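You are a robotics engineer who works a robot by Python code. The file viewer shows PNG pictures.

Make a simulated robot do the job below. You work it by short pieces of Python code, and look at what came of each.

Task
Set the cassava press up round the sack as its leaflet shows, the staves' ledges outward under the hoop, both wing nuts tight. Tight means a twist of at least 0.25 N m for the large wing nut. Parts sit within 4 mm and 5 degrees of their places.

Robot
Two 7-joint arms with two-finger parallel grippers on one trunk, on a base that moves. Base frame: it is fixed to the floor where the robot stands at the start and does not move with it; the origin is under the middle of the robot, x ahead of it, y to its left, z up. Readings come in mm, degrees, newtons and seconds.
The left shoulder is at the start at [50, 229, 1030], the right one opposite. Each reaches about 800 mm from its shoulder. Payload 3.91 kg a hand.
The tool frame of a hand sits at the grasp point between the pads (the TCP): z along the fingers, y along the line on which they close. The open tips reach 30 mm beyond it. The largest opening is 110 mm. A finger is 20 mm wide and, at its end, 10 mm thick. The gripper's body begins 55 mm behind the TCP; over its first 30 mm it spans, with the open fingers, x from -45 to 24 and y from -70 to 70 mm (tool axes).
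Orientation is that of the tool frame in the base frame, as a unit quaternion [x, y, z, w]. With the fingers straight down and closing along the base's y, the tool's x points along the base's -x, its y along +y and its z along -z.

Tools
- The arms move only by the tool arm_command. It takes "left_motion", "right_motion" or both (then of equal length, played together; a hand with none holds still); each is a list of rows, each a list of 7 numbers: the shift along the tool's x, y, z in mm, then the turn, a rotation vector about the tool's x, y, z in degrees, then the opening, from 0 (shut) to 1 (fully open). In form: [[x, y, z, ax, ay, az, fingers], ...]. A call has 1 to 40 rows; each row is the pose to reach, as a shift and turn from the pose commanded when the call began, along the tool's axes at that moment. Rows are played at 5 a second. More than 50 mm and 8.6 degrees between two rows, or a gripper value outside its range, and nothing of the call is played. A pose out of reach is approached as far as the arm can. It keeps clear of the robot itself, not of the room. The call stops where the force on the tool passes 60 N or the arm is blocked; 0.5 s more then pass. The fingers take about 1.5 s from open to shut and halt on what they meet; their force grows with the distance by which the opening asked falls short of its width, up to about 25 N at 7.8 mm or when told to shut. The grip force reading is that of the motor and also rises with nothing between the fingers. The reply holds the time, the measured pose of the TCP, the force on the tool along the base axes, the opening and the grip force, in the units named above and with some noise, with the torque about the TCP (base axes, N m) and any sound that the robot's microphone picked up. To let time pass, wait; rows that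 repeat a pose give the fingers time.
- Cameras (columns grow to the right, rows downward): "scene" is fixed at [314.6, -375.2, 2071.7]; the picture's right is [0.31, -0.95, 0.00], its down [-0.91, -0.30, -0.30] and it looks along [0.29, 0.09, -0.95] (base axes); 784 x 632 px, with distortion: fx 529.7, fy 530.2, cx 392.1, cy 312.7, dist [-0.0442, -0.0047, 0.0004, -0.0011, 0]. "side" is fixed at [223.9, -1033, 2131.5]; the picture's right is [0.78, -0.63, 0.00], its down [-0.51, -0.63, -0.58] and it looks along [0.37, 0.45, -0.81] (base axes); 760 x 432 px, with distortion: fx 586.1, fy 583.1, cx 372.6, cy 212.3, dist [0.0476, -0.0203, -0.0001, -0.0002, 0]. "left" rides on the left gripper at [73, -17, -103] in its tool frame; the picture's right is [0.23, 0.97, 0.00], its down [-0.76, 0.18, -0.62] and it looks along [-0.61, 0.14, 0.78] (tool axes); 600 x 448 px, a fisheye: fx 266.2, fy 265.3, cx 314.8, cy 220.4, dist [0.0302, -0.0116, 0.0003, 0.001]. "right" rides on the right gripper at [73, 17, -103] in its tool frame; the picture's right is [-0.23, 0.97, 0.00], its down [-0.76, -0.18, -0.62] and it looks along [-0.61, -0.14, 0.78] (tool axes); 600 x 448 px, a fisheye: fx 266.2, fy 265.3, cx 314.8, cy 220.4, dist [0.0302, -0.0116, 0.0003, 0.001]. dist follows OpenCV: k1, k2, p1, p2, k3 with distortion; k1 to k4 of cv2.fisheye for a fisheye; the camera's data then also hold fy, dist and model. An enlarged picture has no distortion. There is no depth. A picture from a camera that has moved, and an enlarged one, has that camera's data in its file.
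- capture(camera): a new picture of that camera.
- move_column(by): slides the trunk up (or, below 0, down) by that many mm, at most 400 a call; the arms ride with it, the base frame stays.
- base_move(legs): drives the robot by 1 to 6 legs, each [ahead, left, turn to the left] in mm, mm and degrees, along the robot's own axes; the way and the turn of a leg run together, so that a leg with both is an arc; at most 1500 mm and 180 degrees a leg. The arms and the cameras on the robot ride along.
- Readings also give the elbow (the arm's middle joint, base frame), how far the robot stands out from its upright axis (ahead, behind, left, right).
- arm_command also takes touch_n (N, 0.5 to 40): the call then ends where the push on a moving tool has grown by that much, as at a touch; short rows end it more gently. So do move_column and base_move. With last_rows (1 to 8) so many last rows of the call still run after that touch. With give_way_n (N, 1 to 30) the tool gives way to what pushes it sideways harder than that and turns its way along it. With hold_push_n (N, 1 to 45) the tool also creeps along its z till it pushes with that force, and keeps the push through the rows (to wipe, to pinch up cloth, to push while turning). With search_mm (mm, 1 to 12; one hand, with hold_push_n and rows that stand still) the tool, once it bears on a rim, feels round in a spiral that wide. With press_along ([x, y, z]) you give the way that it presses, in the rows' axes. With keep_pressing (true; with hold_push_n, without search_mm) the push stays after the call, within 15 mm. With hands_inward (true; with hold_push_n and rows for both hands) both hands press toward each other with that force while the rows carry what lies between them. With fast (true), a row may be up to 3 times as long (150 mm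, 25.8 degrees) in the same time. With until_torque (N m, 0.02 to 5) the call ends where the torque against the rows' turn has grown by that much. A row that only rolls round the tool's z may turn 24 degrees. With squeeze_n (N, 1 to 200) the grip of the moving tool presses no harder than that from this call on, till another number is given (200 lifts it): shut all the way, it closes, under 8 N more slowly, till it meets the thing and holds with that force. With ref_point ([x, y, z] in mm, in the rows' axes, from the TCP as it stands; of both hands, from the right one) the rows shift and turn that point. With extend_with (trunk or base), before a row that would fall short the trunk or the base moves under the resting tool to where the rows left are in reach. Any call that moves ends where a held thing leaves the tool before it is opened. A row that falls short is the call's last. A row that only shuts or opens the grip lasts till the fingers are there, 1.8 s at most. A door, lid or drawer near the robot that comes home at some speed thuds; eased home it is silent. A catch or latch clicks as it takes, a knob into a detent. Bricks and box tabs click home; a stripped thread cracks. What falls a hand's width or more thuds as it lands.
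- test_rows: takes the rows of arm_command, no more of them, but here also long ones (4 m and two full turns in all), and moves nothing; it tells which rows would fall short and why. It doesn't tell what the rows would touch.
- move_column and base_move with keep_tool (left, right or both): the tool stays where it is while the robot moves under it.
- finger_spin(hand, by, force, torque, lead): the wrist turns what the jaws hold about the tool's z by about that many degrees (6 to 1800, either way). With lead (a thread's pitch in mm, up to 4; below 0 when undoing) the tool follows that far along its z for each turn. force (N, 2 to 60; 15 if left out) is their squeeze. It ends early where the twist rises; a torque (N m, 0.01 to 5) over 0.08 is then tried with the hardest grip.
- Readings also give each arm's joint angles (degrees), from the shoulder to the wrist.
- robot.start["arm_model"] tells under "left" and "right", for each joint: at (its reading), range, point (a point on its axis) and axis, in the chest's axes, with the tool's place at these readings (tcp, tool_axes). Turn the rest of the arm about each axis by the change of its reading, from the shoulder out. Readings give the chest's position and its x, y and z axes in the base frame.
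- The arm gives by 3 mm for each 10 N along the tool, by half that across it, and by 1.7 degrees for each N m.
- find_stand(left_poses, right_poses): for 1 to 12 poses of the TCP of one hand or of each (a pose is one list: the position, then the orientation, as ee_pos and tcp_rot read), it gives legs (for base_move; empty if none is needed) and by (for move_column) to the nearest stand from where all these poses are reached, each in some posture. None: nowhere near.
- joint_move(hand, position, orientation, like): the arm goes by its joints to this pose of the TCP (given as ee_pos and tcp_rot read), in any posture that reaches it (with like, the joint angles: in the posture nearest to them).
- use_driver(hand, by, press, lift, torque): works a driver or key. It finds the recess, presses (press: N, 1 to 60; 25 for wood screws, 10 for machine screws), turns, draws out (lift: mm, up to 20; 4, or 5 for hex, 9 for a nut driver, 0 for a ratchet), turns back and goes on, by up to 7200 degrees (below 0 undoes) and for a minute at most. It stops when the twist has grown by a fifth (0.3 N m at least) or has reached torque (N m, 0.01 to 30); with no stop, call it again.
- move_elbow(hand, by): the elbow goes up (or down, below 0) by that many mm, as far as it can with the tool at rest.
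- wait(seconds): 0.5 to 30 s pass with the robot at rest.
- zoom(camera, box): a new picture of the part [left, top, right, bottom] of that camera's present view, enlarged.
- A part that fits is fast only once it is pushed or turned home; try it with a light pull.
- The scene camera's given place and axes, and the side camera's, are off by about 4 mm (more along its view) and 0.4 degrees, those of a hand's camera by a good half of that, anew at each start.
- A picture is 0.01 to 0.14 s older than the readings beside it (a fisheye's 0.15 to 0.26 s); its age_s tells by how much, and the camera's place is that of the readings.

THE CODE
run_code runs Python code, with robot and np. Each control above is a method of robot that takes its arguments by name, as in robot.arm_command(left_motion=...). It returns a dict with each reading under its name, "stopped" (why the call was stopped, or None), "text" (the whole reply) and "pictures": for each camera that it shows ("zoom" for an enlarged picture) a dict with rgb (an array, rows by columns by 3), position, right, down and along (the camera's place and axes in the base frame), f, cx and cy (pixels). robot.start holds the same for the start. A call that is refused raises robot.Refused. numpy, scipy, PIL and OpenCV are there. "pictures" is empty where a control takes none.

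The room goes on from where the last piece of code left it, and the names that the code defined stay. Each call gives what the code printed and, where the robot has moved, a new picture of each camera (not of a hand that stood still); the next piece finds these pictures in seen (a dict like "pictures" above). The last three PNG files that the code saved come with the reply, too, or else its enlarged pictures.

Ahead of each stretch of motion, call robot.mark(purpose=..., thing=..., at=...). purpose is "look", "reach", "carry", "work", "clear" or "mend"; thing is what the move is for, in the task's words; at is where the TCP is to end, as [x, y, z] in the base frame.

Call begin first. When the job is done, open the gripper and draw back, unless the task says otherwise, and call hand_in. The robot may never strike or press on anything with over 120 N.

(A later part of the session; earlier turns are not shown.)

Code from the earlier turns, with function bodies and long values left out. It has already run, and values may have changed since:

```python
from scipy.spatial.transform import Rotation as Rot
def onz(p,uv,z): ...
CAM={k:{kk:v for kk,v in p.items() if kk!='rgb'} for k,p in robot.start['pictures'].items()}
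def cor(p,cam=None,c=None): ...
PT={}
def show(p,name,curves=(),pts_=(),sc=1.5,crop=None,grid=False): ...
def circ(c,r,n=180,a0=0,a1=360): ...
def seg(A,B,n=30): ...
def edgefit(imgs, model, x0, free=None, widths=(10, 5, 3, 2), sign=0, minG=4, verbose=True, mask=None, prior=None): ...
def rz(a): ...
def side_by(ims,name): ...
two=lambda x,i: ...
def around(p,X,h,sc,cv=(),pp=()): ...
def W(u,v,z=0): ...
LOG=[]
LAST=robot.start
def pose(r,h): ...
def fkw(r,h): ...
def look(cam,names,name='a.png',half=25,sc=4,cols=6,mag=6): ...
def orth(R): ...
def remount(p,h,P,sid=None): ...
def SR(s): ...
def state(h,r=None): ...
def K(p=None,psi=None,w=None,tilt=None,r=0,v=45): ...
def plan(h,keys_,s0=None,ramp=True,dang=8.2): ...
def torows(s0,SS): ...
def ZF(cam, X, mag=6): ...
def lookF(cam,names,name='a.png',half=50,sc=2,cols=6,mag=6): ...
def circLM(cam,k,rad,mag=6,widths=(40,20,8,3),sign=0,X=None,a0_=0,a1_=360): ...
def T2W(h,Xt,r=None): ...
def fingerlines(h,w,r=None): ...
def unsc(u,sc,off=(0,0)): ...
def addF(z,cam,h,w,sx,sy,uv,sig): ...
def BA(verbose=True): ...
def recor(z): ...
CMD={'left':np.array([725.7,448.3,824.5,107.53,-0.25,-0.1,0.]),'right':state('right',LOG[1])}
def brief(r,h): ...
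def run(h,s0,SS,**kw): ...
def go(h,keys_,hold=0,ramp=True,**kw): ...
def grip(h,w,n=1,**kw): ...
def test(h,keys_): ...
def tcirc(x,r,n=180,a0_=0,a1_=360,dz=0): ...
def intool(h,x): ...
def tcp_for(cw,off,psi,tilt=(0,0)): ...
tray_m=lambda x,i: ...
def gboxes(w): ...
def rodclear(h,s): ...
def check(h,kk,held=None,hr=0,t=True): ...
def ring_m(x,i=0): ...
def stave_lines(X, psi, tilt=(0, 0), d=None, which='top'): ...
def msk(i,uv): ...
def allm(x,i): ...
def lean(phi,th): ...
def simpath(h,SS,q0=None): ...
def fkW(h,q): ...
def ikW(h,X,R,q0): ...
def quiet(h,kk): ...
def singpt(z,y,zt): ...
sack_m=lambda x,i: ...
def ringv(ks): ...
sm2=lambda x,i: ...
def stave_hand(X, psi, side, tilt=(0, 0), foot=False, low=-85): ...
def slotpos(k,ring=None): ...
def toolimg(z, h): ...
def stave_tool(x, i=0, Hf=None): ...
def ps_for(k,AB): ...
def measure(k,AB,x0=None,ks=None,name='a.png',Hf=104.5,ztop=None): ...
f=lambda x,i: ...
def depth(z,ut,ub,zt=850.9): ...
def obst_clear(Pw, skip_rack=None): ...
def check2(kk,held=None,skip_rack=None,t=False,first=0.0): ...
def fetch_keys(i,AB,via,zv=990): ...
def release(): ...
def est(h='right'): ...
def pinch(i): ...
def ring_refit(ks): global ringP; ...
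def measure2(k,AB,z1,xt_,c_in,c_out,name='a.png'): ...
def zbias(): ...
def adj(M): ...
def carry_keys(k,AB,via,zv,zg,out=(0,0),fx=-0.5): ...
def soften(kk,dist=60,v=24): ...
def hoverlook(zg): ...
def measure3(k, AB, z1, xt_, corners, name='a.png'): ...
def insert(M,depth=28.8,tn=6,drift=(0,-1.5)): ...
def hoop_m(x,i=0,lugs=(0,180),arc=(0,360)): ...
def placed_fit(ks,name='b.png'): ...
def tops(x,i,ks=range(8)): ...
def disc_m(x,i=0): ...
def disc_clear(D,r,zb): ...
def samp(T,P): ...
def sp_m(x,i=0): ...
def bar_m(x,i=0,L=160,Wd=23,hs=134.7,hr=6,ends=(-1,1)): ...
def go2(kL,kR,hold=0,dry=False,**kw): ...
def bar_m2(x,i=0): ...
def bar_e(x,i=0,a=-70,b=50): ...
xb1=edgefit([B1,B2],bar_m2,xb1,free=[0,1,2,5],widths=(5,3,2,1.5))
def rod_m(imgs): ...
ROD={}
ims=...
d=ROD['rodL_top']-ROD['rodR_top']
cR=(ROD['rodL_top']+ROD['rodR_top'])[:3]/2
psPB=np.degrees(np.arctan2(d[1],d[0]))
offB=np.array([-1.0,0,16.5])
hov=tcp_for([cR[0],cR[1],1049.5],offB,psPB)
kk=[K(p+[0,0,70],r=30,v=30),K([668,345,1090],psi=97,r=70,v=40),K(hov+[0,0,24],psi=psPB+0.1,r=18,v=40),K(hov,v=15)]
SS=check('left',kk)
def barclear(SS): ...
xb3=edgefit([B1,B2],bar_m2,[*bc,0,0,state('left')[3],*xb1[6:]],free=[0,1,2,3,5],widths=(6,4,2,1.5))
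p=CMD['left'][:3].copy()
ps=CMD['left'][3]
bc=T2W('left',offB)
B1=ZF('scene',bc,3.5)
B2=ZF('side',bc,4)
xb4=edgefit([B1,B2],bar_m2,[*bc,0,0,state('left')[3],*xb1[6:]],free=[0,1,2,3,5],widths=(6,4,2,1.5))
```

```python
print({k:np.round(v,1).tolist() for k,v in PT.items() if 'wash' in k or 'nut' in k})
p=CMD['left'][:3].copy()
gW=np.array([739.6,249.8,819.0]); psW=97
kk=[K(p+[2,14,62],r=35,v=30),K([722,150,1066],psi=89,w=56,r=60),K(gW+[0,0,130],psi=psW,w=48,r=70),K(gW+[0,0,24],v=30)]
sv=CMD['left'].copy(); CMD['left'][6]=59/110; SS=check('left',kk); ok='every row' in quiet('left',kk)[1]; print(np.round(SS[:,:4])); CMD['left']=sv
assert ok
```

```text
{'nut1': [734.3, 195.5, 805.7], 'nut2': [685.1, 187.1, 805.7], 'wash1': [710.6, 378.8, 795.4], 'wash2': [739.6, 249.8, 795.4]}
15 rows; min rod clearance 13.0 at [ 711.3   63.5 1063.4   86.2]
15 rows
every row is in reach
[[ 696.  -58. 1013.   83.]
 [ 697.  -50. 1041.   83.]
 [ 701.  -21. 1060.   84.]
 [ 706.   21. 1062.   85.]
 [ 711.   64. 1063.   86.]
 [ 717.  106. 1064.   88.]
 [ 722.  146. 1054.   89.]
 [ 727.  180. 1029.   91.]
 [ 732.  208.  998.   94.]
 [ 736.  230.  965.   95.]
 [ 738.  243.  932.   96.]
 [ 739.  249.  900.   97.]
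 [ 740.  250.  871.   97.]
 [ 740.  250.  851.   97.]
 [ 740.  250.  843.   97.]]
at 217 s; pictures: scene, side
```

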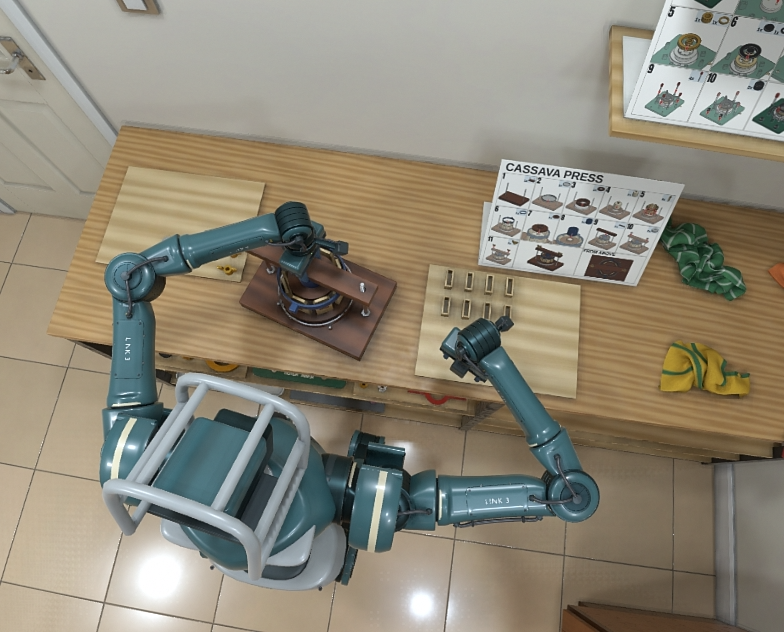

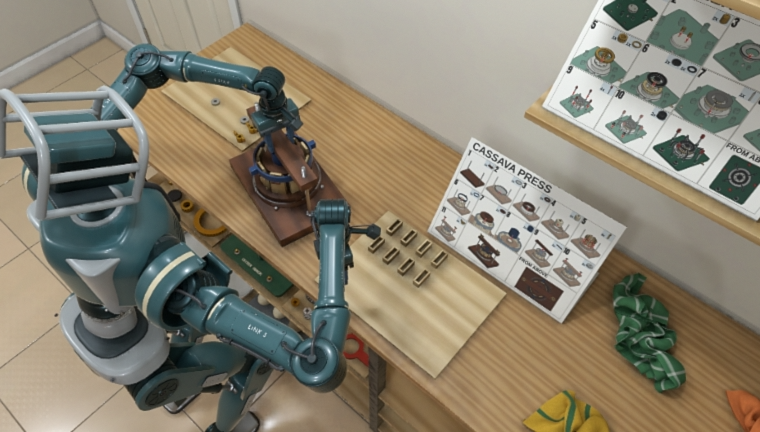

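```python
BARP=np.array([[x,y,z] for x in np.linspace(-160,160,33) for y in(-24,-12,0,12,24) for z in(0,-12,-25)])@rz(82.7).T+[695.7,-60.1,984.5]
RODP=np.vstack([circ([*ROD[k][:2],z],5,8) for k in ROD for z in np.linspace(815,1015.5,30)])
HOOPP=np.vstack([circ([695.6,-60,z],r_,60) for z,r_ in((931,80),(911,80),(851,96))])
def hclear(s,P,h='left'):
    L=(P-s[:3])@SR(s); best=[]
    w=s[6]*110
    bx=gboxes(w)[:3]+[((-12,12),(w/2,w/2+18),(-55,30)),((-12,12),(-w/2-18,-w/2),(-55,30)),((30,105),(-40,8),(-140,-88))]
    for b in bx:
        b=np.array(b,float); best.append(np.linalg.norm(np.maximum(np.maximum(b[:,0]-L,L-b[:,1]),0),axis=1).min())
    return min(best),int(np.argmin(best))
def chk3(kk,w0=None,skip=25,skipend=0,h='left'):
    s0=CMD[h].copy()
    if w0 is not None: s0[6]=w0/110
    s0,SS=plan(h,kk,s0); D=np.vstack([s0,SS]); D=np.vstack([D[:-1]*(1-f)+D[1:]*f for f in(0.25,0.5,0.75,1.0)])
    D=D[(np.linalg.norm(D[:,:2]-s0[:2],axis=1)>skip)&(np.linalg.norm(D[:,:2]-SS[-1][:2],axis=1)>=skipend)]
    for n,P in(('bar',BARP),('rod',RODP),('hoop',HOOPP)):
        c=[hclear(s,P) for s in D]; i=int(np.argmin([t[0] for t in c])); print(n,round(c[i][0],1),'box',c[i][1],np.round(D[i][:4]),end=' | ')
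    rows=torows(s0,SS); t=robot.test_rows(**{h+'_motion':rows})['text']; print(len(SS),t); return 'every row' in t
assert chk3(kk,59)
robot.mark(purpose='clear',thing='bar',at=list(p+[2,14,62]))
r=grip('left',59)
robot.mark(purpose='reach',thing='washer',at=list(gW))
r=go('left',kk,hold=2)
zw=ZF('left',[739.6,249.8,795],3.5)
xw=edgefit([zw,ZF('scene',PT['wash2']),ZF('side',PT['wash2'])][:1],two,[739.6,249.8,795.4,14,5.4],free=[0,1,3,4],widths=(14,8,4,2))
show(zw,'a.png',two(xw,0)+fingerlines('left',48),sc=1.3)
```

```text
bar 36.6 box 3 [ 699.  -35. 1051.   83.] | rod 29.0 box 4 [ 711.   64. 1063.   86.] | hoop 91.8 box 4 [ 699.  -35. 1051.   83.] | 15 every row is in reach
t=218.2 left pos [ 696.   -63.1 1000. ] psi 82.87 tilt [0.1, 0.24] err [0.4, -1.6, 2.0, 0.2, 0.1, 0.2] w 58.9 gf 0.1 F [-0.1, 0.9, -0.2] T [-0.02, 0.02, -0.01] q [107.3, 13.5, -99.0, 77.2, -72.5, 89.3, -43.3] cz 1100.8
t=221.7 left pos [739.  249.7 842.5] psi 96.89 tilt [-0.03, 0.49] err [-0.6, -0.1, -0.5, -0.1, -0.0, 0.5] w 48.3 gf 0.0 F [0.1, -0.2, 0.0] T [0.0, 0.03, 0.02] q [89.5, 38.3, -104.1, 58.1, -82.4, 78.0, -72.4] cz 1101.2
fit [739.9, 250.45, 795.4, 14.01, 5.56] n 360 inl 1.0 med 0.05
at 222 s; pictures: scene, left, side, a.png
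```

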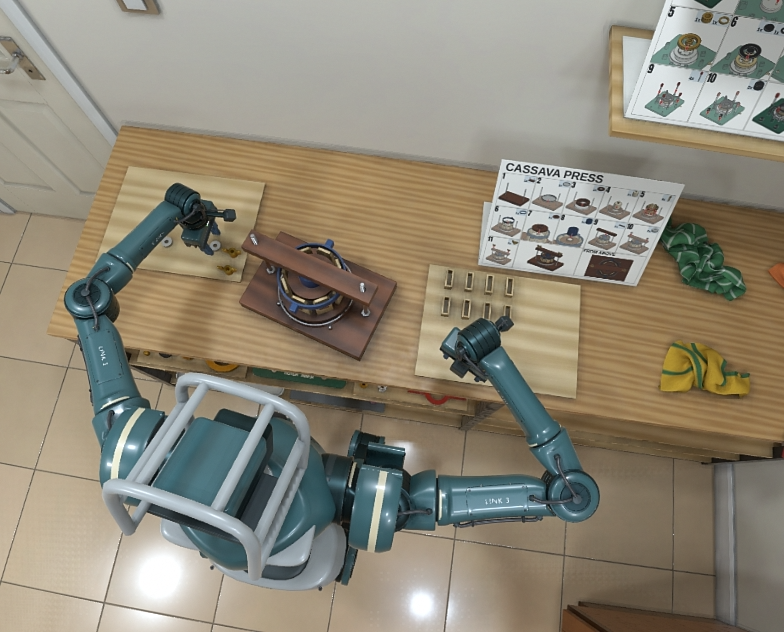

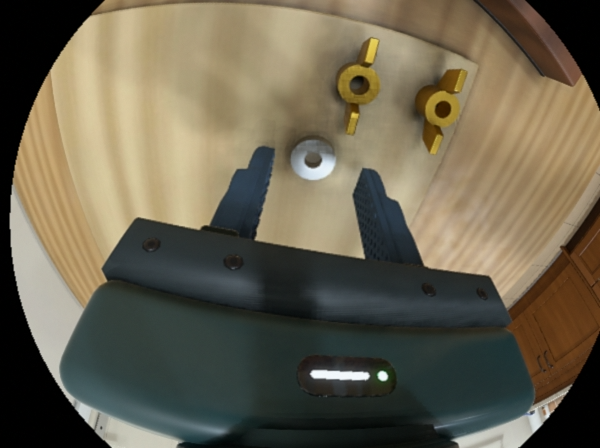

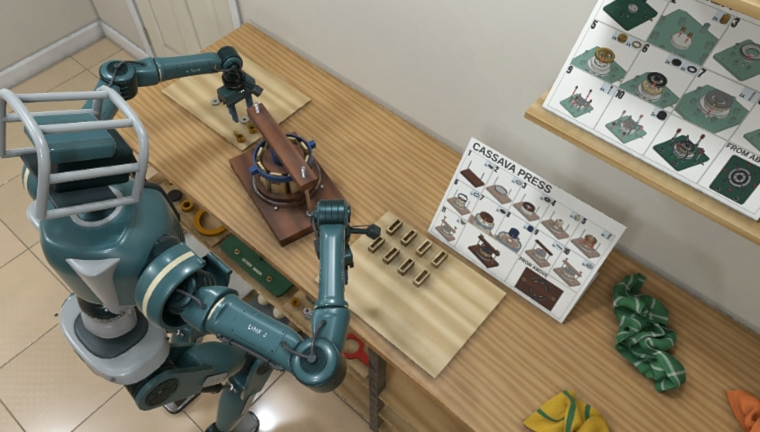

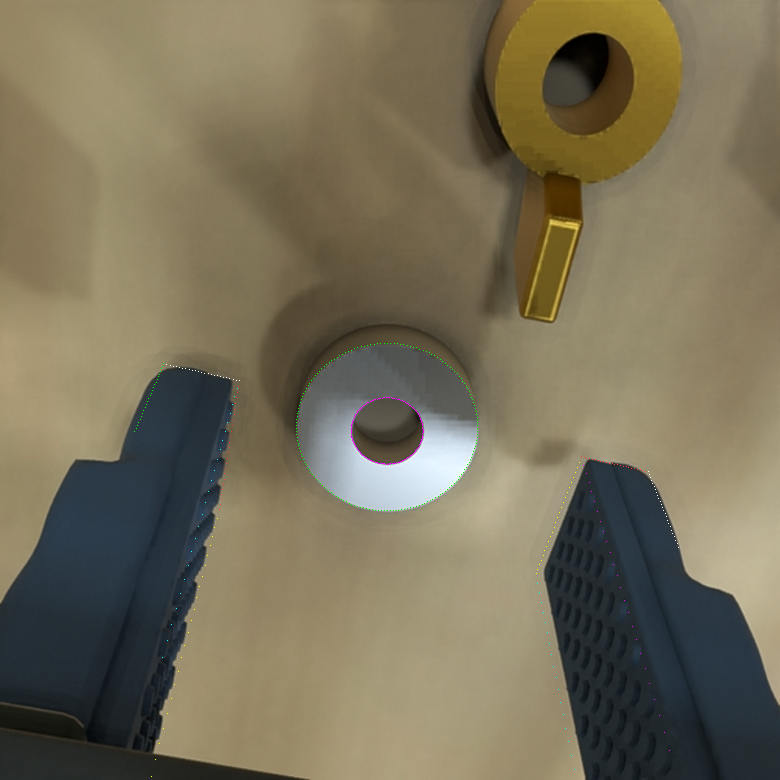

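```python
N1=ZF('left',PT['nut1'],4.5);N2=ZF('left',PT['nut2'],4.5);N3=ZF('scene',[710,191,805]);N4=ZF('side',[710,191,805])
side_by([show(N1,None,sc=1.5),show(N2,None,sc=1.5)],'a.png')
side_by([around(N3,[710,191,805],130,3.4),around(N4,[710,191,805],130,3.4)],'b.png')
B1=ZF('scene',[695.7,-60,984],3.5);B2=ZF('side',[695.7,-60,984],4)
xb5=edgefit([B1,B2],bar_m2,xb4,free=[0,1,2,3,4,5],widths=(4,2,1.5))
print(N1['rgb'].shape,N3['rgb'].shape)
```

```text
fit [695.59, -60.29, 983.61, 0.07, 0.4, 82.88, 159.61, 23.89, 134.68] n 362 inl 0.94 med 0.25
(600, 600, 3) (636, 784, 3)
at 222 s; pictures: a.png, b.png
```

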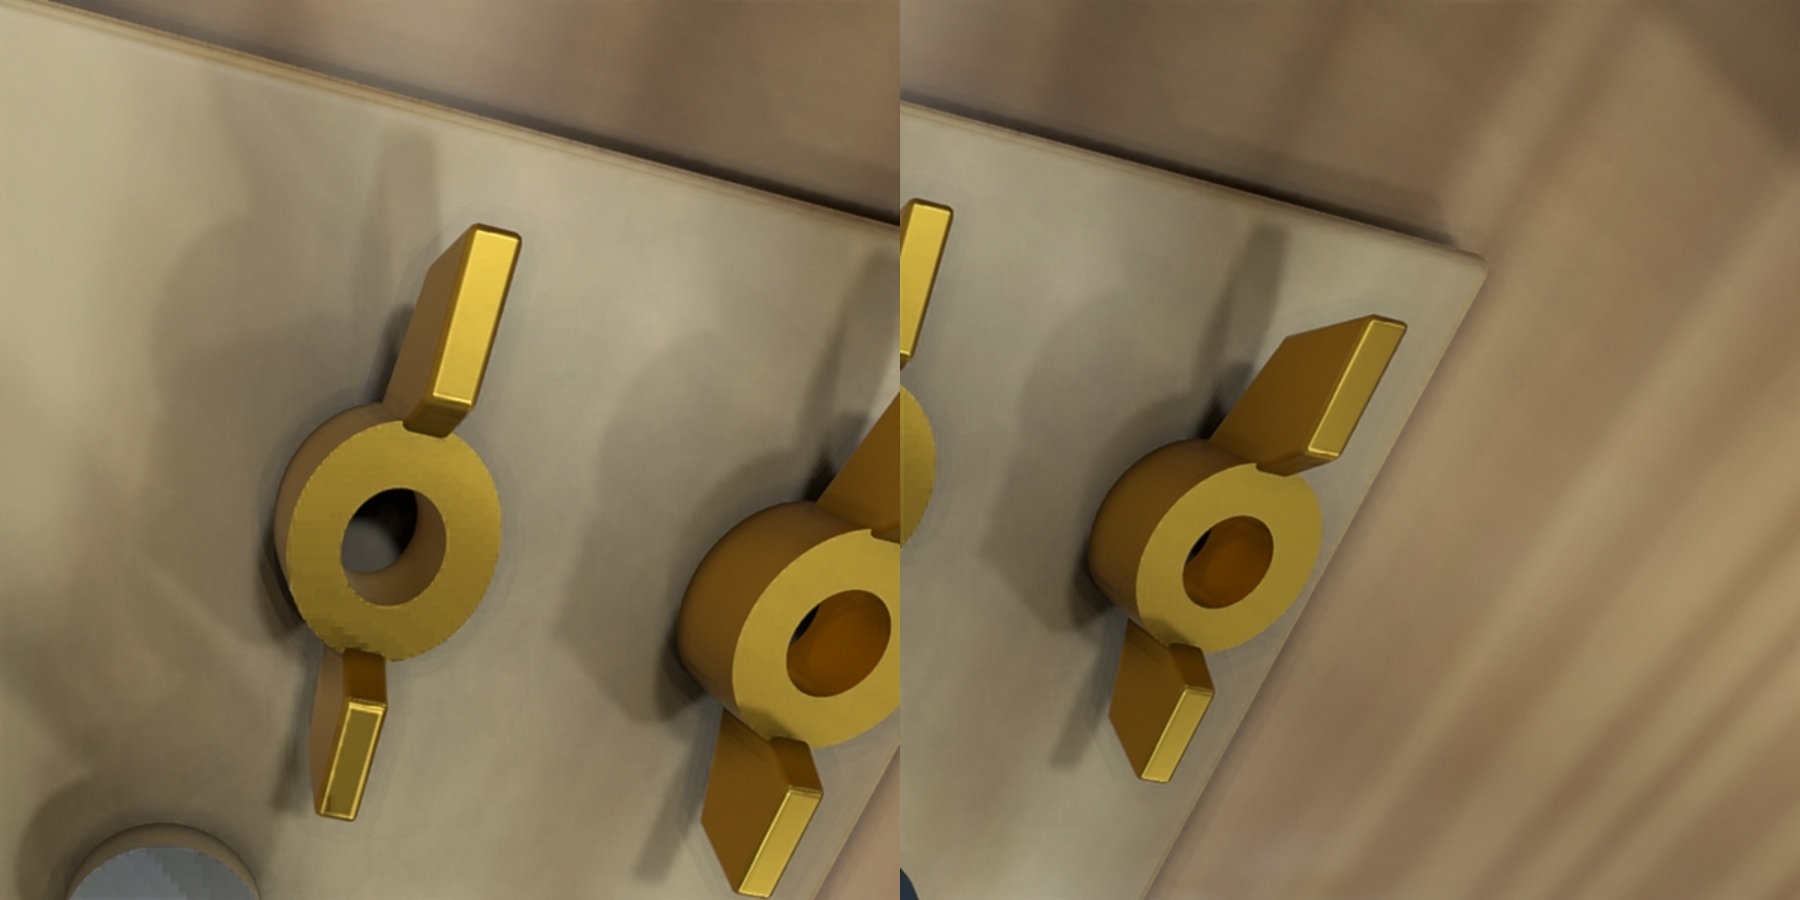

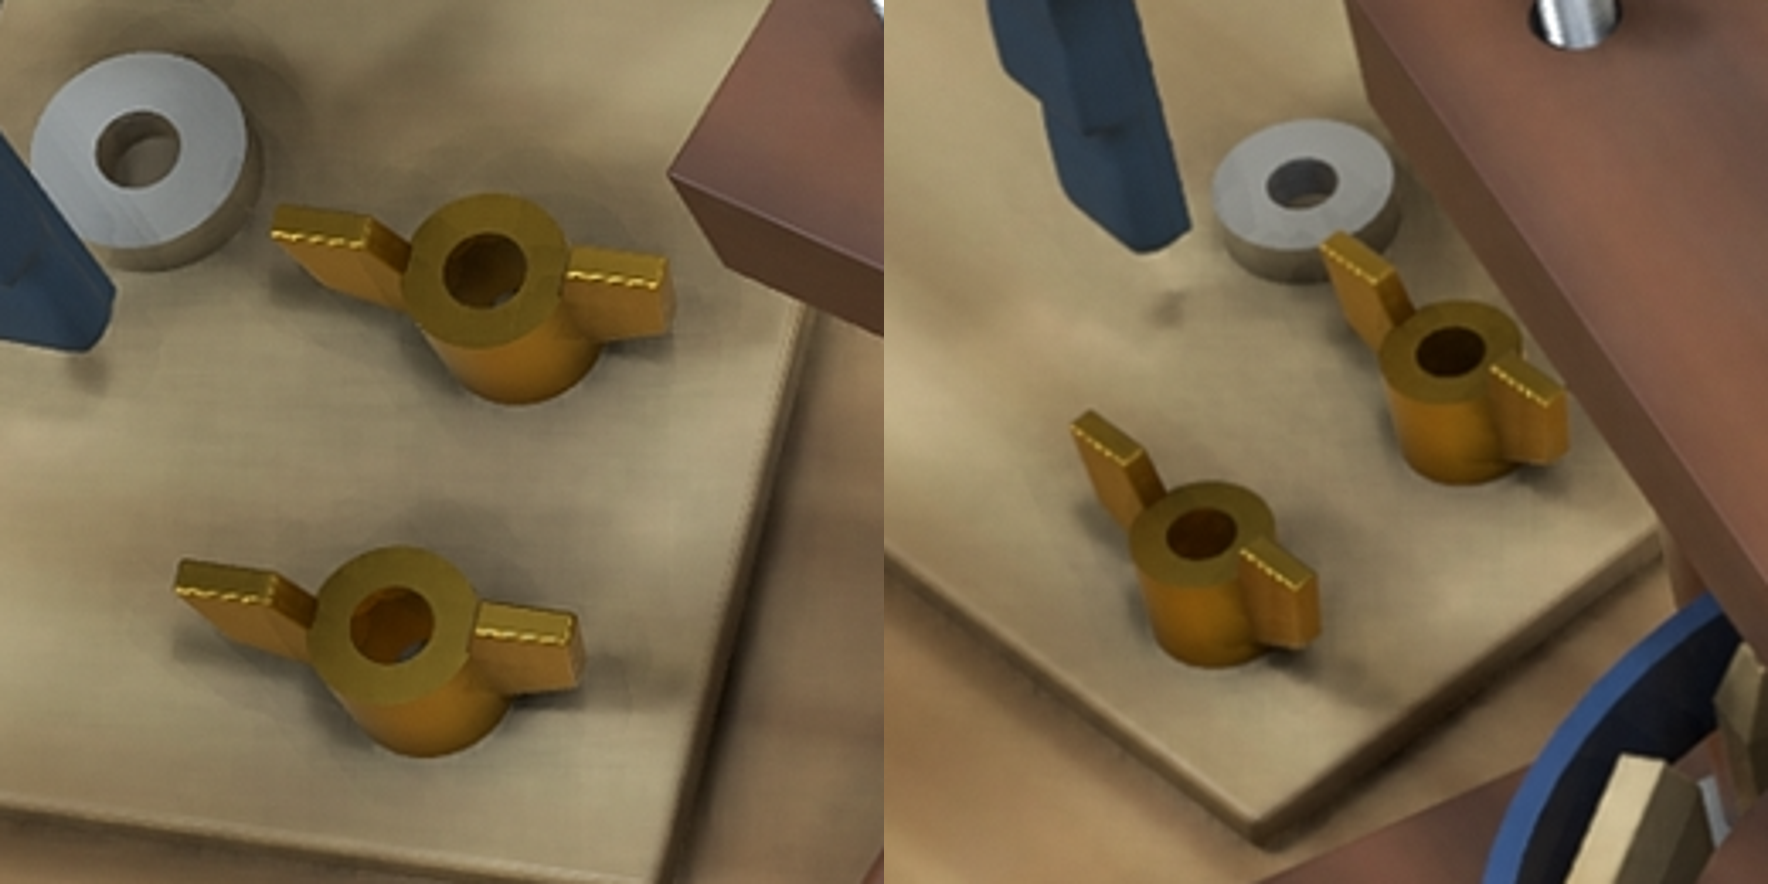

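```python
def nut_edges(x,cam,d=None,tilt=(0,0),bottom=True):
    # x: hub top centre, yaw
    rh,ri,t,r1,z1,r2,z2,r3,z3,H=ND if d is None else d
    R=Rot.from_rotvec(np.radians([tilt[0],tilt[1],0])).as_matrix()@rz(x[3]); c=R.T@(cam-x[:3]); a_=np.degrees(np.arctan2(c[1],c[0])); sy=np.sign(c[1])
    E=[circ([0,0,0],ri,40),circ([0,0,0],rh,24,18,162),circ([0,0,0],rh,24,198,342)]
    if bottom: E.append(circ([0,0,-H],rh,24,a_-50,a_+50))
    def e(A,B,n): A=np.array(A,float);B=np.array(B,float);E.append(seg(A+(B-A)*.12,B-(B-A)*.12,n))
    for s in(-1,1):
        for y in(-t,t): e((s*r1,y,z1),(s*r2,y,z2),10)
        e((s*r2,-t,z2),(s*r2,t,z2),4); e((s*r1,-t,z1),(s*r1,t,z1),4)
        e((s*r2,sy*t,z2),(s*r3,sy*t,z3),10)
    return [q@R.T+x[:3] for q in E]
ND=np.array([11,5.2,2.1,14,7,27,9.5,25,-8,18.5])
II=[N1,N2,N3,N4]
def nm_(x,i):
    d=x[8:]; cam=II[i]['position']; sh=np.array([x[18],x[19],0,0]) if i<2 else 0
    ks=[0] if i==0 else [1] if i==1 else [0,1]
    return [e for k in ks for e in nut_edges(x[4*k:4*k+4]+sh,cam,x[8:18],bottom=i>0)]
xn=np.array([734.3,195.5,805.7,99.5,685.1,187.1,805.7,99.5,*ND,0.3,0.6])
xn=edgefit(II,nm_,xn,widths=(10,6,4,3,2),minG=3)
side_by([show(II[i],None,nm_(xn,i),sc=1.5) for i in(0,1)],'a.png')
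side_by([around(II[i],[710,191,805],130,3.4,nm_(xn,i)) for i in(2,3)],'b.png')
def wm_(x,i):
    d=[zw,N3,N4][i]['position']-x[:3]; a_=np.degrees(np.arctan2(d[1],d[0])); sh=np.array([x[4],x[5],0]) if i==0 else 0
    return [circ(x[:3]+sh,14,60),circ(x[:3]+sh,5.55,40),circ(x[:3]+sh-[0,0,x[3]],14,40,a_-55,a_+55)]
xww=edgefit([zw,N3,N4],wm_,[739.6,249.8,795.4,8,0.3,0.6],widths=(4,3,2),minG=2)
```

```text
fit [734.29, 195.51, 805.49, 99.61, 685.01, 187.13, 805.52, 99.14, 10.98, 5.35, 1.88, 13.39, 7.95, 25.43, 8.2, -244425.89, 659819.03, 17.95, 0.37, 0.51] n 966 inl 0.94 med 0.23
fit [739.51, 249.75, 795.47, 8.01, 0.4, 0.66] n 407 inl 0.97 med 0.22
at 222 s; pictures: a.png, b.png
```

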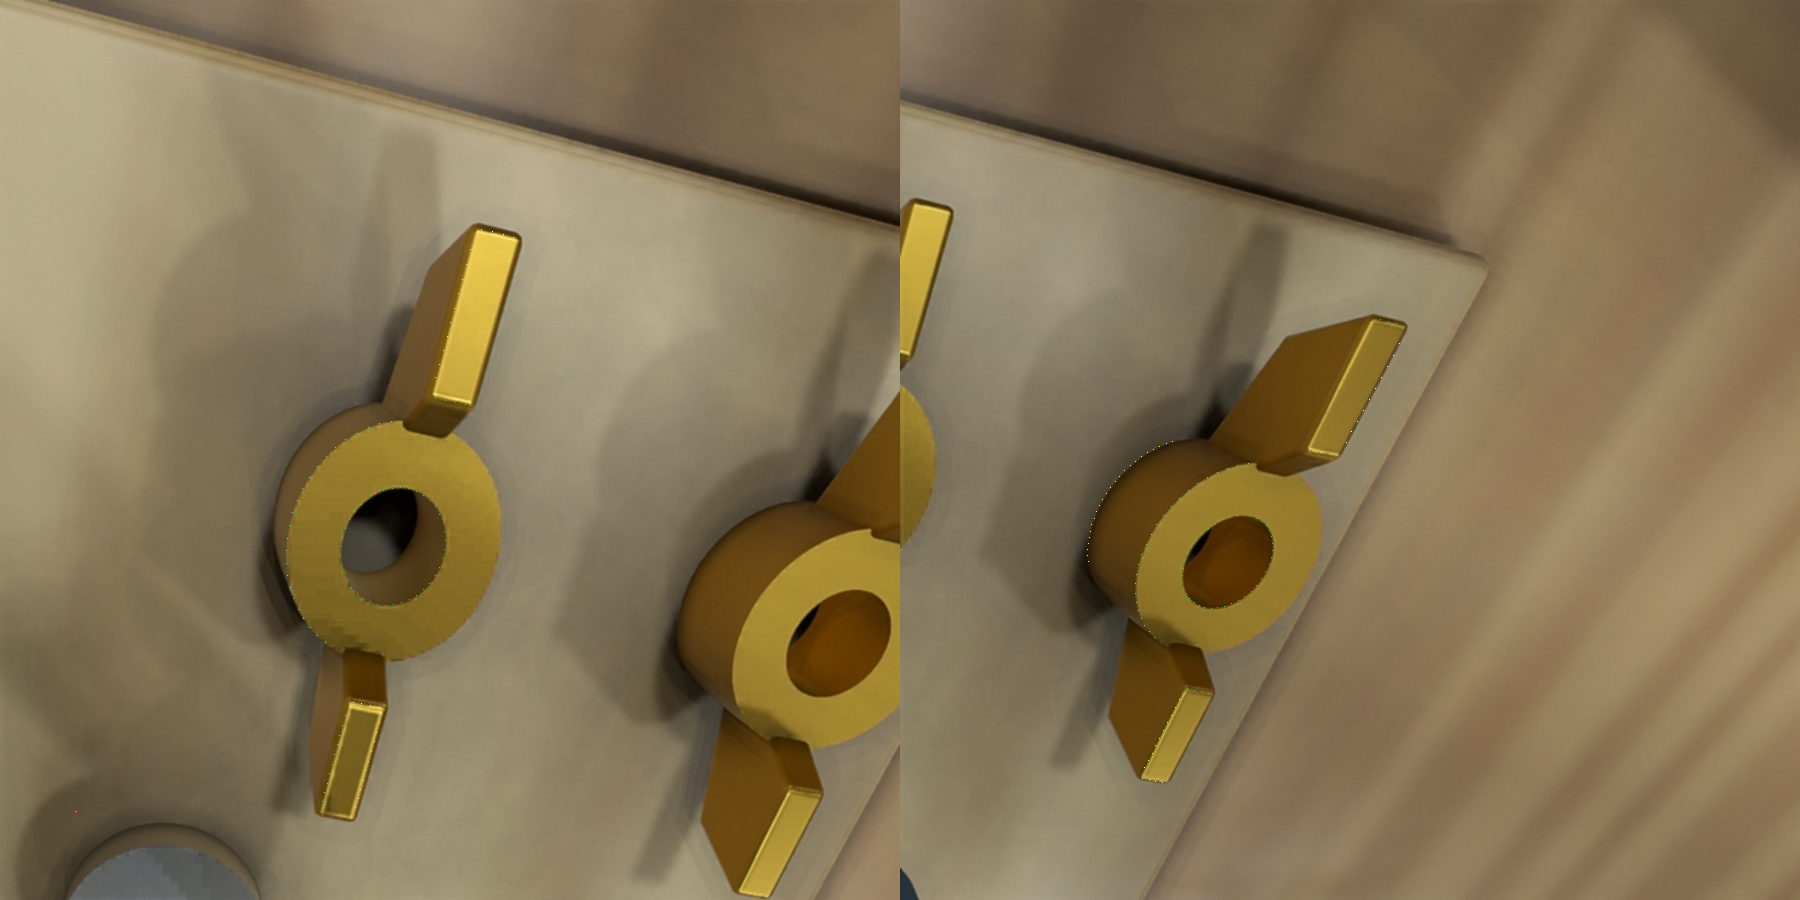

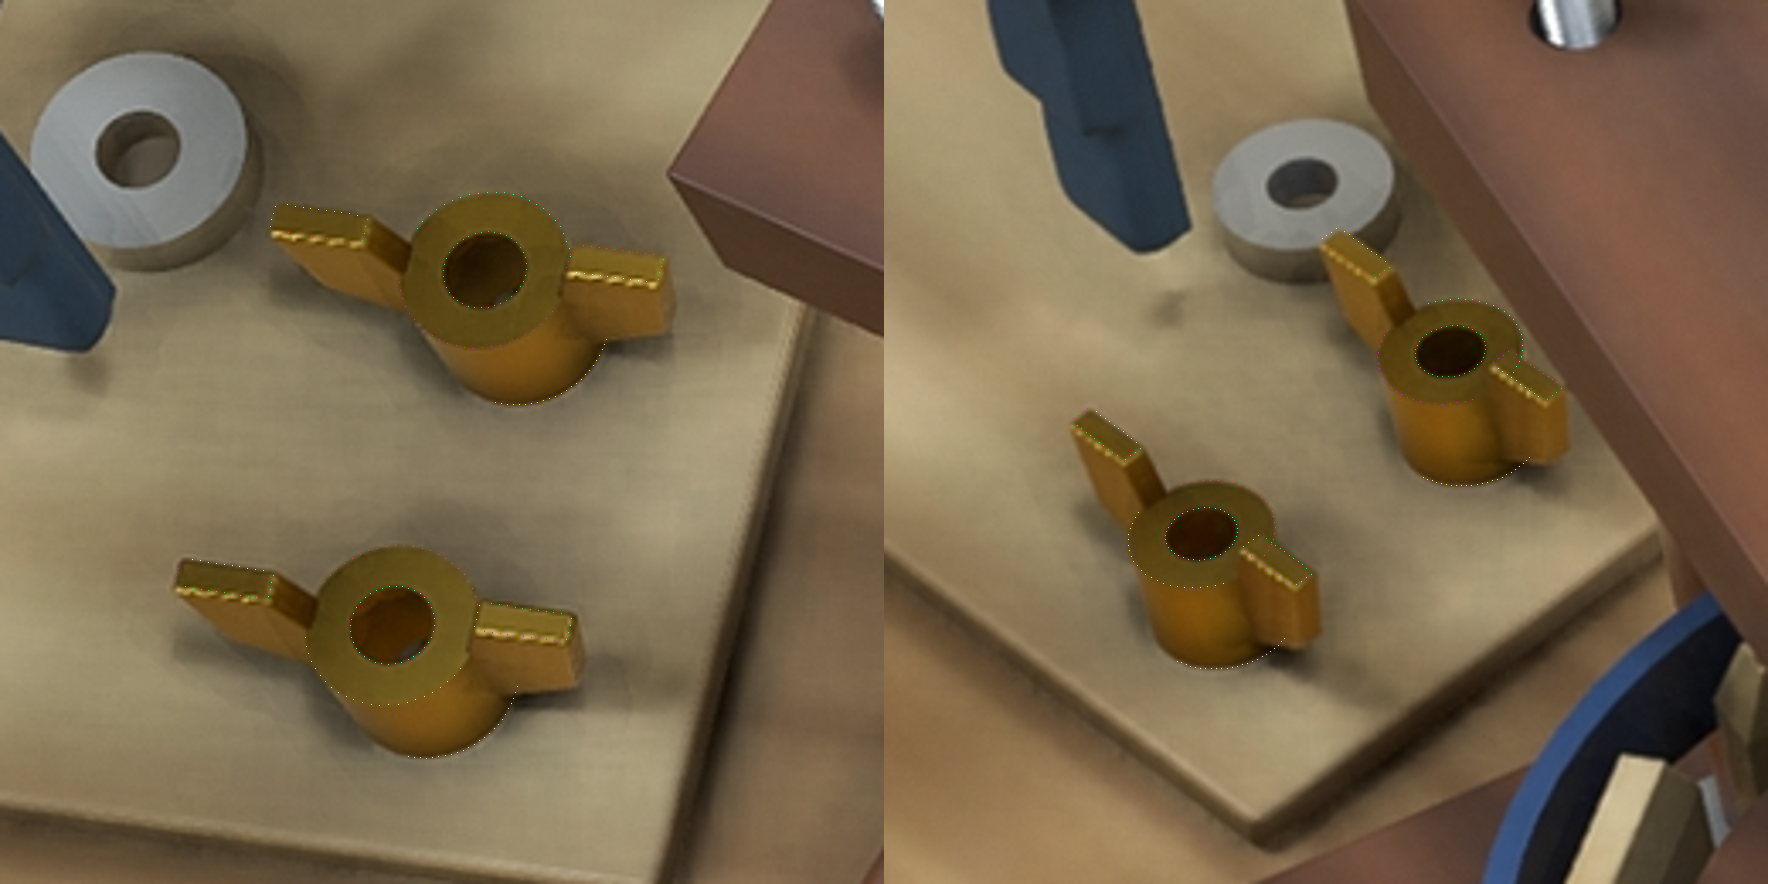

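```python
ND=np.array([11,5.35,1.9,13.4,8.0,25.45,8.15,23,-6,18.0]); NUT={1:xn[0:4].copy(),2:xn[4:8].copy()}
p=CMD['left'][:3].copy(); print(est('left'))
r=go('left',[K(p+[0.7,0.6,-23.3],w=39,v=12)])
r=grip('left',0)
def w_m(x,i=0): return [tcirc(x,14,80),tcirc(x,5.55,50)]
zw=ZF('left',T2W('left',[0,0,24]),4.5)
xw2=edgefit([zw],w_m,[*xw[:3],0,0],free=[0,1,2],widths=(14,8,4,2)); print(intool('left',xw2))
show(zw,'a.png',w_m(xw2,0)+fingerlines('left',28),sc=1.3)
```

```text
[738.8 249.6 842.3]
t=222.6 left pos [740.7 249.8 819. ] psi 96.89 tilt [-0.03, 0.49] err [0.4, -0.6, -0.7, -0.1, -0.0, 0.5] w 39.8 gf 0.1 F [0.1, -0.9, -0.4] T [0.02, 0.0, 0.01] q [87.0, 37.4, -104.2, 56.6, -82.9, 75.7, -72.9] cz 1101.2
t=223.3 left pos [740.6 249.7 818.9] psi 96.73 tilt [0.05, 0.57] err [0.3, -0.7, -0.8, -0.3, 0.0, 0.6] w 26.5 gf 24.9 F [-0.6, 0.1, 0.6] T [0.04, -0.02, 0.02] q [87.0, 37.4, -104.2, 56.7, -82.9, 75.7, -72.8] cz 1101.2
fit [740.13, 251.05, 794.96, 0.0, 0.0] n 124 inl 0.98 med 0.17
(array([-1.3,  0.1, 23.9]), array([-0.1,  0.6]))
at 223 s; pictures: scene, left, side, a.png
```

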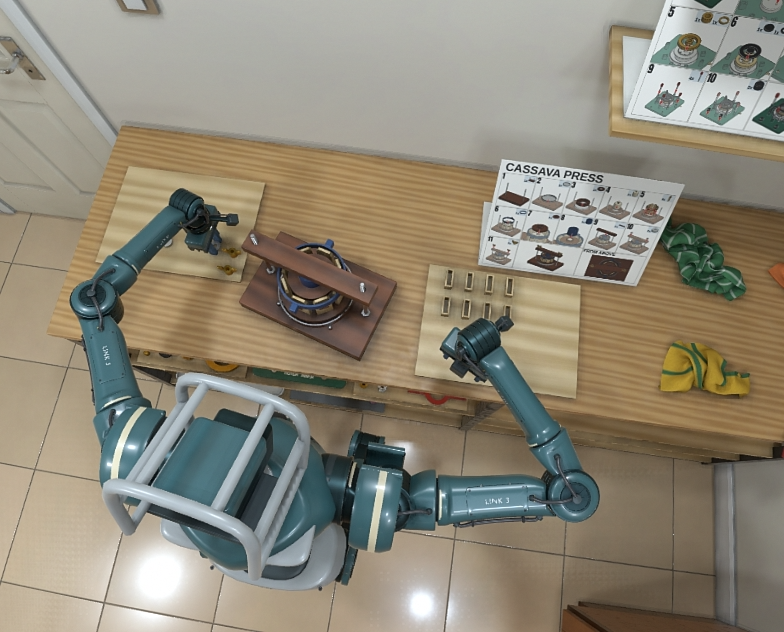

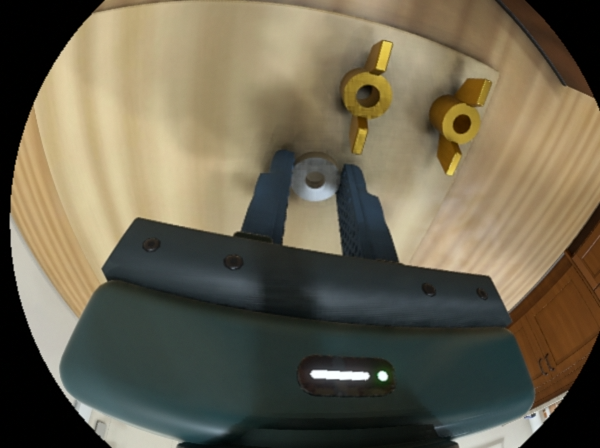

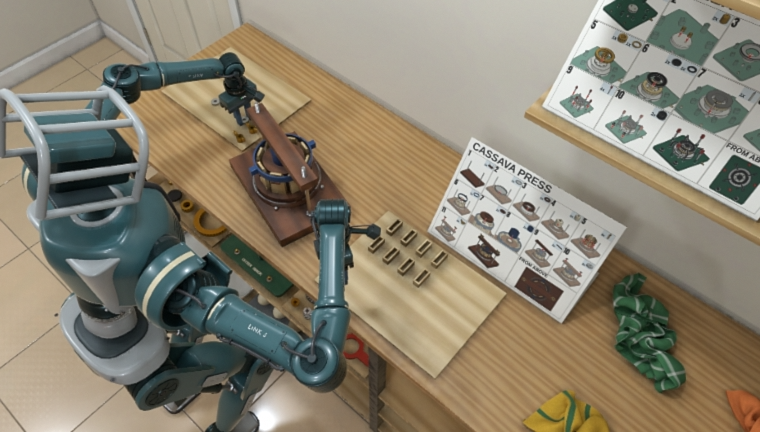

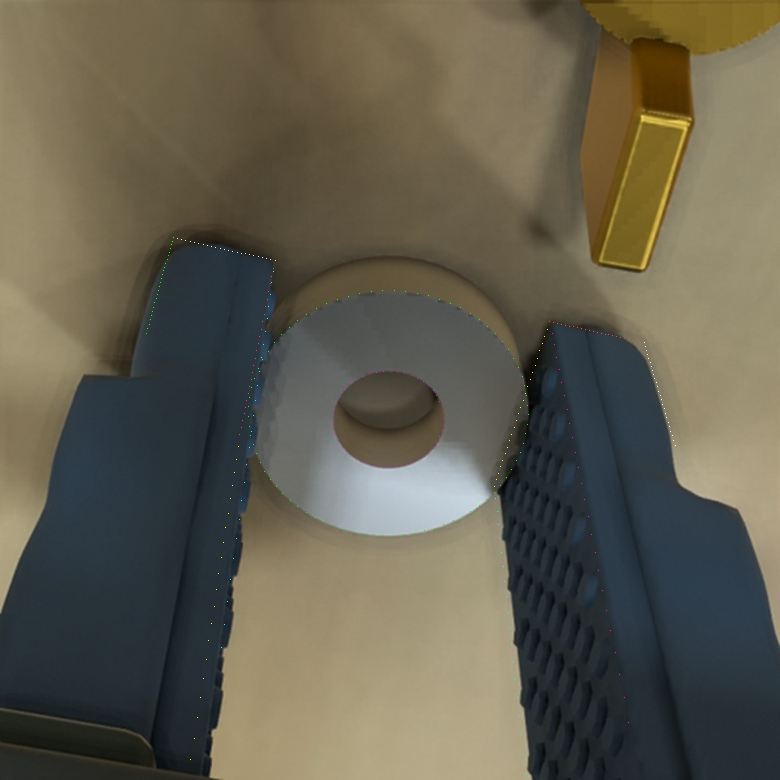

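```python
offW=np.array([-1.3,0.1,23.9]); p=CMD['left'][:3].copy(); psW2=84
rR=ROD['rodR_top'][:3]; rL=ROD['rodL_top'][:3]
hov=tcp_for(rR+[0,0,14],offW,psW2); print(hov)
kk=[K(p+[0,0,110],r=60,v=38),K([724,170,1074],psi=93,r=80),K(hov+[0,0,22],psi=psW2,r=18),K(hov,v=15)]
assert chk3(kk,skipend=15)
robot.mark(purpose='carry',thing='washer',at=list(hov-[0,0,37]))
r=go('left',kk,hold=2)
def rodfit(z,c,free=(0,1),ztop=None,zr=(-8,-28)):
    def m(x,i):
        d=z['position']-x[:3]; n=np.array([-d[1],d[0],0])/np.hypot(d[0],d[1])
        return [seg(x[:3]+s*4.9*n+[0,0,zr[0]],x[:3]+s*4.9*n+[0,0,zr[1]],30) for s in(-1,1)]
    return m
zw=ZF('left',T2W('left',[0,0,38]),4.0)
xw3=edgefit([zw],w_m,[*T2W('left',offW),0,0],free=[0,1,2],widths=(8,4,2)); print(intool('left',xw3))
show(zw,'a.png',w_m(xw3,0)+[circ(rR,3.9,40),circ([*rR[:2],983.7],6,40)],sc=1.6)
```

```text
[ 678.5 -195.1 1053. ]
bar 55.8 box 3 [ 720.  135. 1066.   92.] | rod 26.4 box 3 [ 680. -180. 1072.   84.] | hoop 113.3 box 4 [ 683. -160. 1074.   85.] | 17 every row is in reach
   (cmd reset) stopped in row 9 (left hand): the held thing left the tool; the commanded pose is now the measured one
t=225.5 left pos [ 720.6  144.6 1058.5] psi 92.43 tilt [-0.0, 0.16] err [0.0, 0.0, 0.0, 0.0, 0.0, 0.0] w 0.0 gf 17.8 F [0.1, -0.1, 0.4] T [-0.02, 0.05, -0.01] q [111.6, 33.2, -99.4, 68.7, -74.0, 99.0, -60.6] cz 1098.3
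   ! heard: thud
   ! stopped in row 9 (left hand): the held thing left the tool; the commanded pose is now the measured one
fit [719.79, 148.49, 1028.56, 0.0, 0.0] n 16 inl 0.75 med 0.27
(array([-3.9,  0.6, 29.9]), array([-0. ,  0.2]))
at 225 s; pictures: scene, left, side, a.png
```

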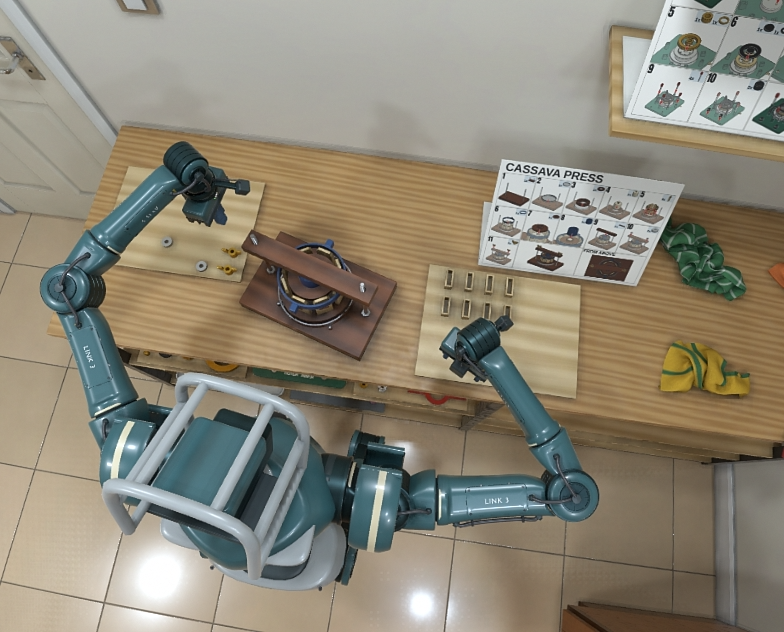

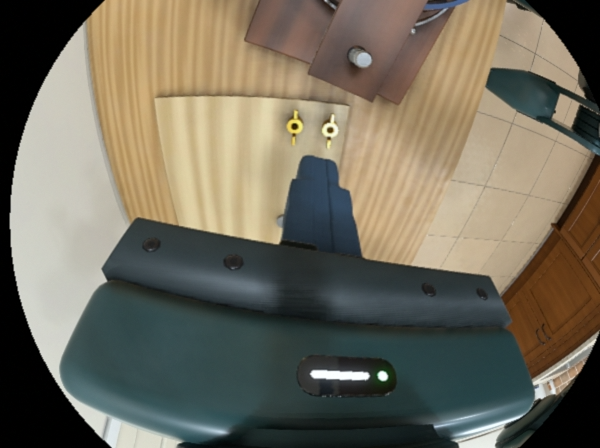

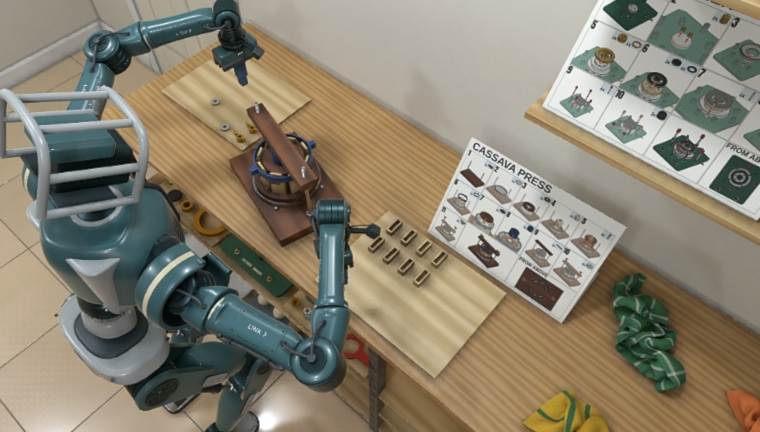

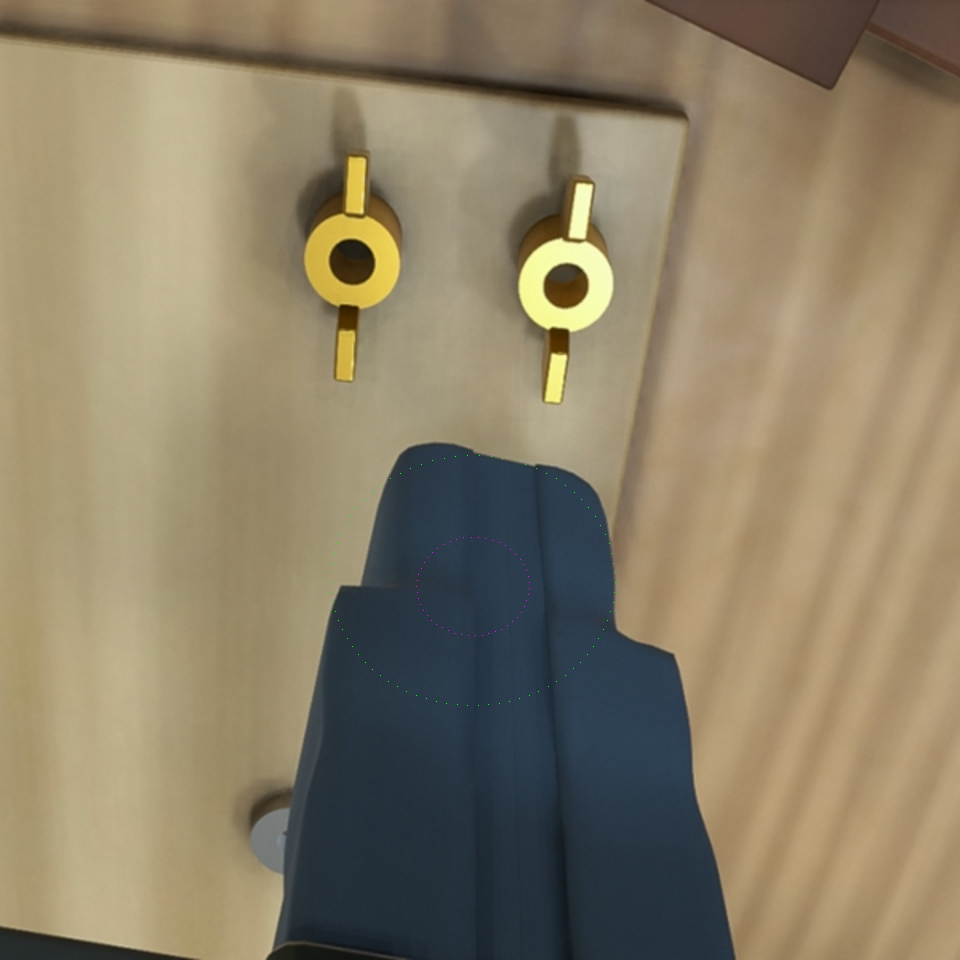

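```python
sc0=cor(CAM['scene'],'scene'); X=onz(sc0,[202,266],795.5); print(X)
W1=ZF('scene',X);W2=ZF('side',X)
xwf=edgefit([W1,W2],w_m,[*np.ravel(X)[:3],0,0],widths=(12,8,4,2))
side_by([around(T,xwf[:3]+[20,-30,0],170,2.6,w_m(xwf)+[e for k in(1,2) for e in nut_edges(NUT[k],T['position'])]) for T in(W1,W2)],'a.png')
for k in(1,2):
    II=[ZF('scene',NUT[k][:3]),ZF('side',NUT[k][:3])]; x=edgefit(II,lambda x,i:nut_edges(x,II[i]['position']),NUT[k],widths=(5,3,2)); print(x-NUT[k])
print([ (l['time'],l['left_width'],l['left_grasp_force']) for l in LOG[-4:]]); print(LAST['text'])
zf=ZF('right',T2W('right',[0,35,18]),6); show(zf,'b.png',fingerlines('right',70.5),sc=1.5)
```

```text
[674.9 258.3 795.5]
fit [674.73, 260.86, 795.74, -0.37, -0.0] n 260 inl 1.0 med 0.02
fit [734.28, 195.69, 805.28, 99.9] n 363 inl 0.85 med 0.25
[-0.   0.2 -0.2  0.3]
fit [684.94, 187.14, 805.57, 99.5] n 365 inl 0.87 med 0.23
[-0.1  0.   0.1  0.4]
[(221.7, 48.3, 0.0), (222.6, 39.8, 0.1), (223.3, 26.5, 24.9), (225.5, 0.0, 17.8)]
time: 225.5
left_ee_pos: [720.6, 144.6, 1058.5]
left_tcp_rot: [0.722, -0.692, -0.001, 0.001]
left_force: [0.1, -0.1, 0.4]
left_ft_torque: [-0.02, 0.05, -0.01]
left_width: 0.0
left_grasp_force: 17.8
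left_joint angles: [111.6, 33.2, -99.4, 68.7, -74.0, 99.0, -60.6]
left_elbow: [449.0, 262.1, 1196.5]
right_ee_pos: [589.9, -449.7, 983.3]
right_tcp_rot: [0.985, -0.172, 0.0, 0.001]
right_force: [-0.2, -0.2, -0.2]
right_ft_torque: [-0.03, 0.0, -0.01]
right_width: 70.5
right_grasp_force: 0.0
right_joint angles: [116.4, 81.4, -103.2, 124.8, -79.4, 98.5, 71.8]
right_elbow: [393.5, -669.8, 1127.7]
left joints allow a turn about the tool's z of: [110.0, -240.0]
trunk travel left (down, up): [-320.0, 183.0]
robot x, y, heading: [204.6, -155.2, 8.4]
stands out: [613.0, 295.0, 449.0, 596.0]
chest position: [204.8, -160.2, 1098.3]
chest axes: [[0.9895, 0.1443, 0.0], [-0.1443, 0.9895, 0.0001], [0.0, -0.0001, 1.0]]
heard: thud
stops so far: 1
stopped in row 9 (left hand): the held thing left the tool; the commanded pose is now the measured one
at 225 s; pictures: a.png, b.png
```

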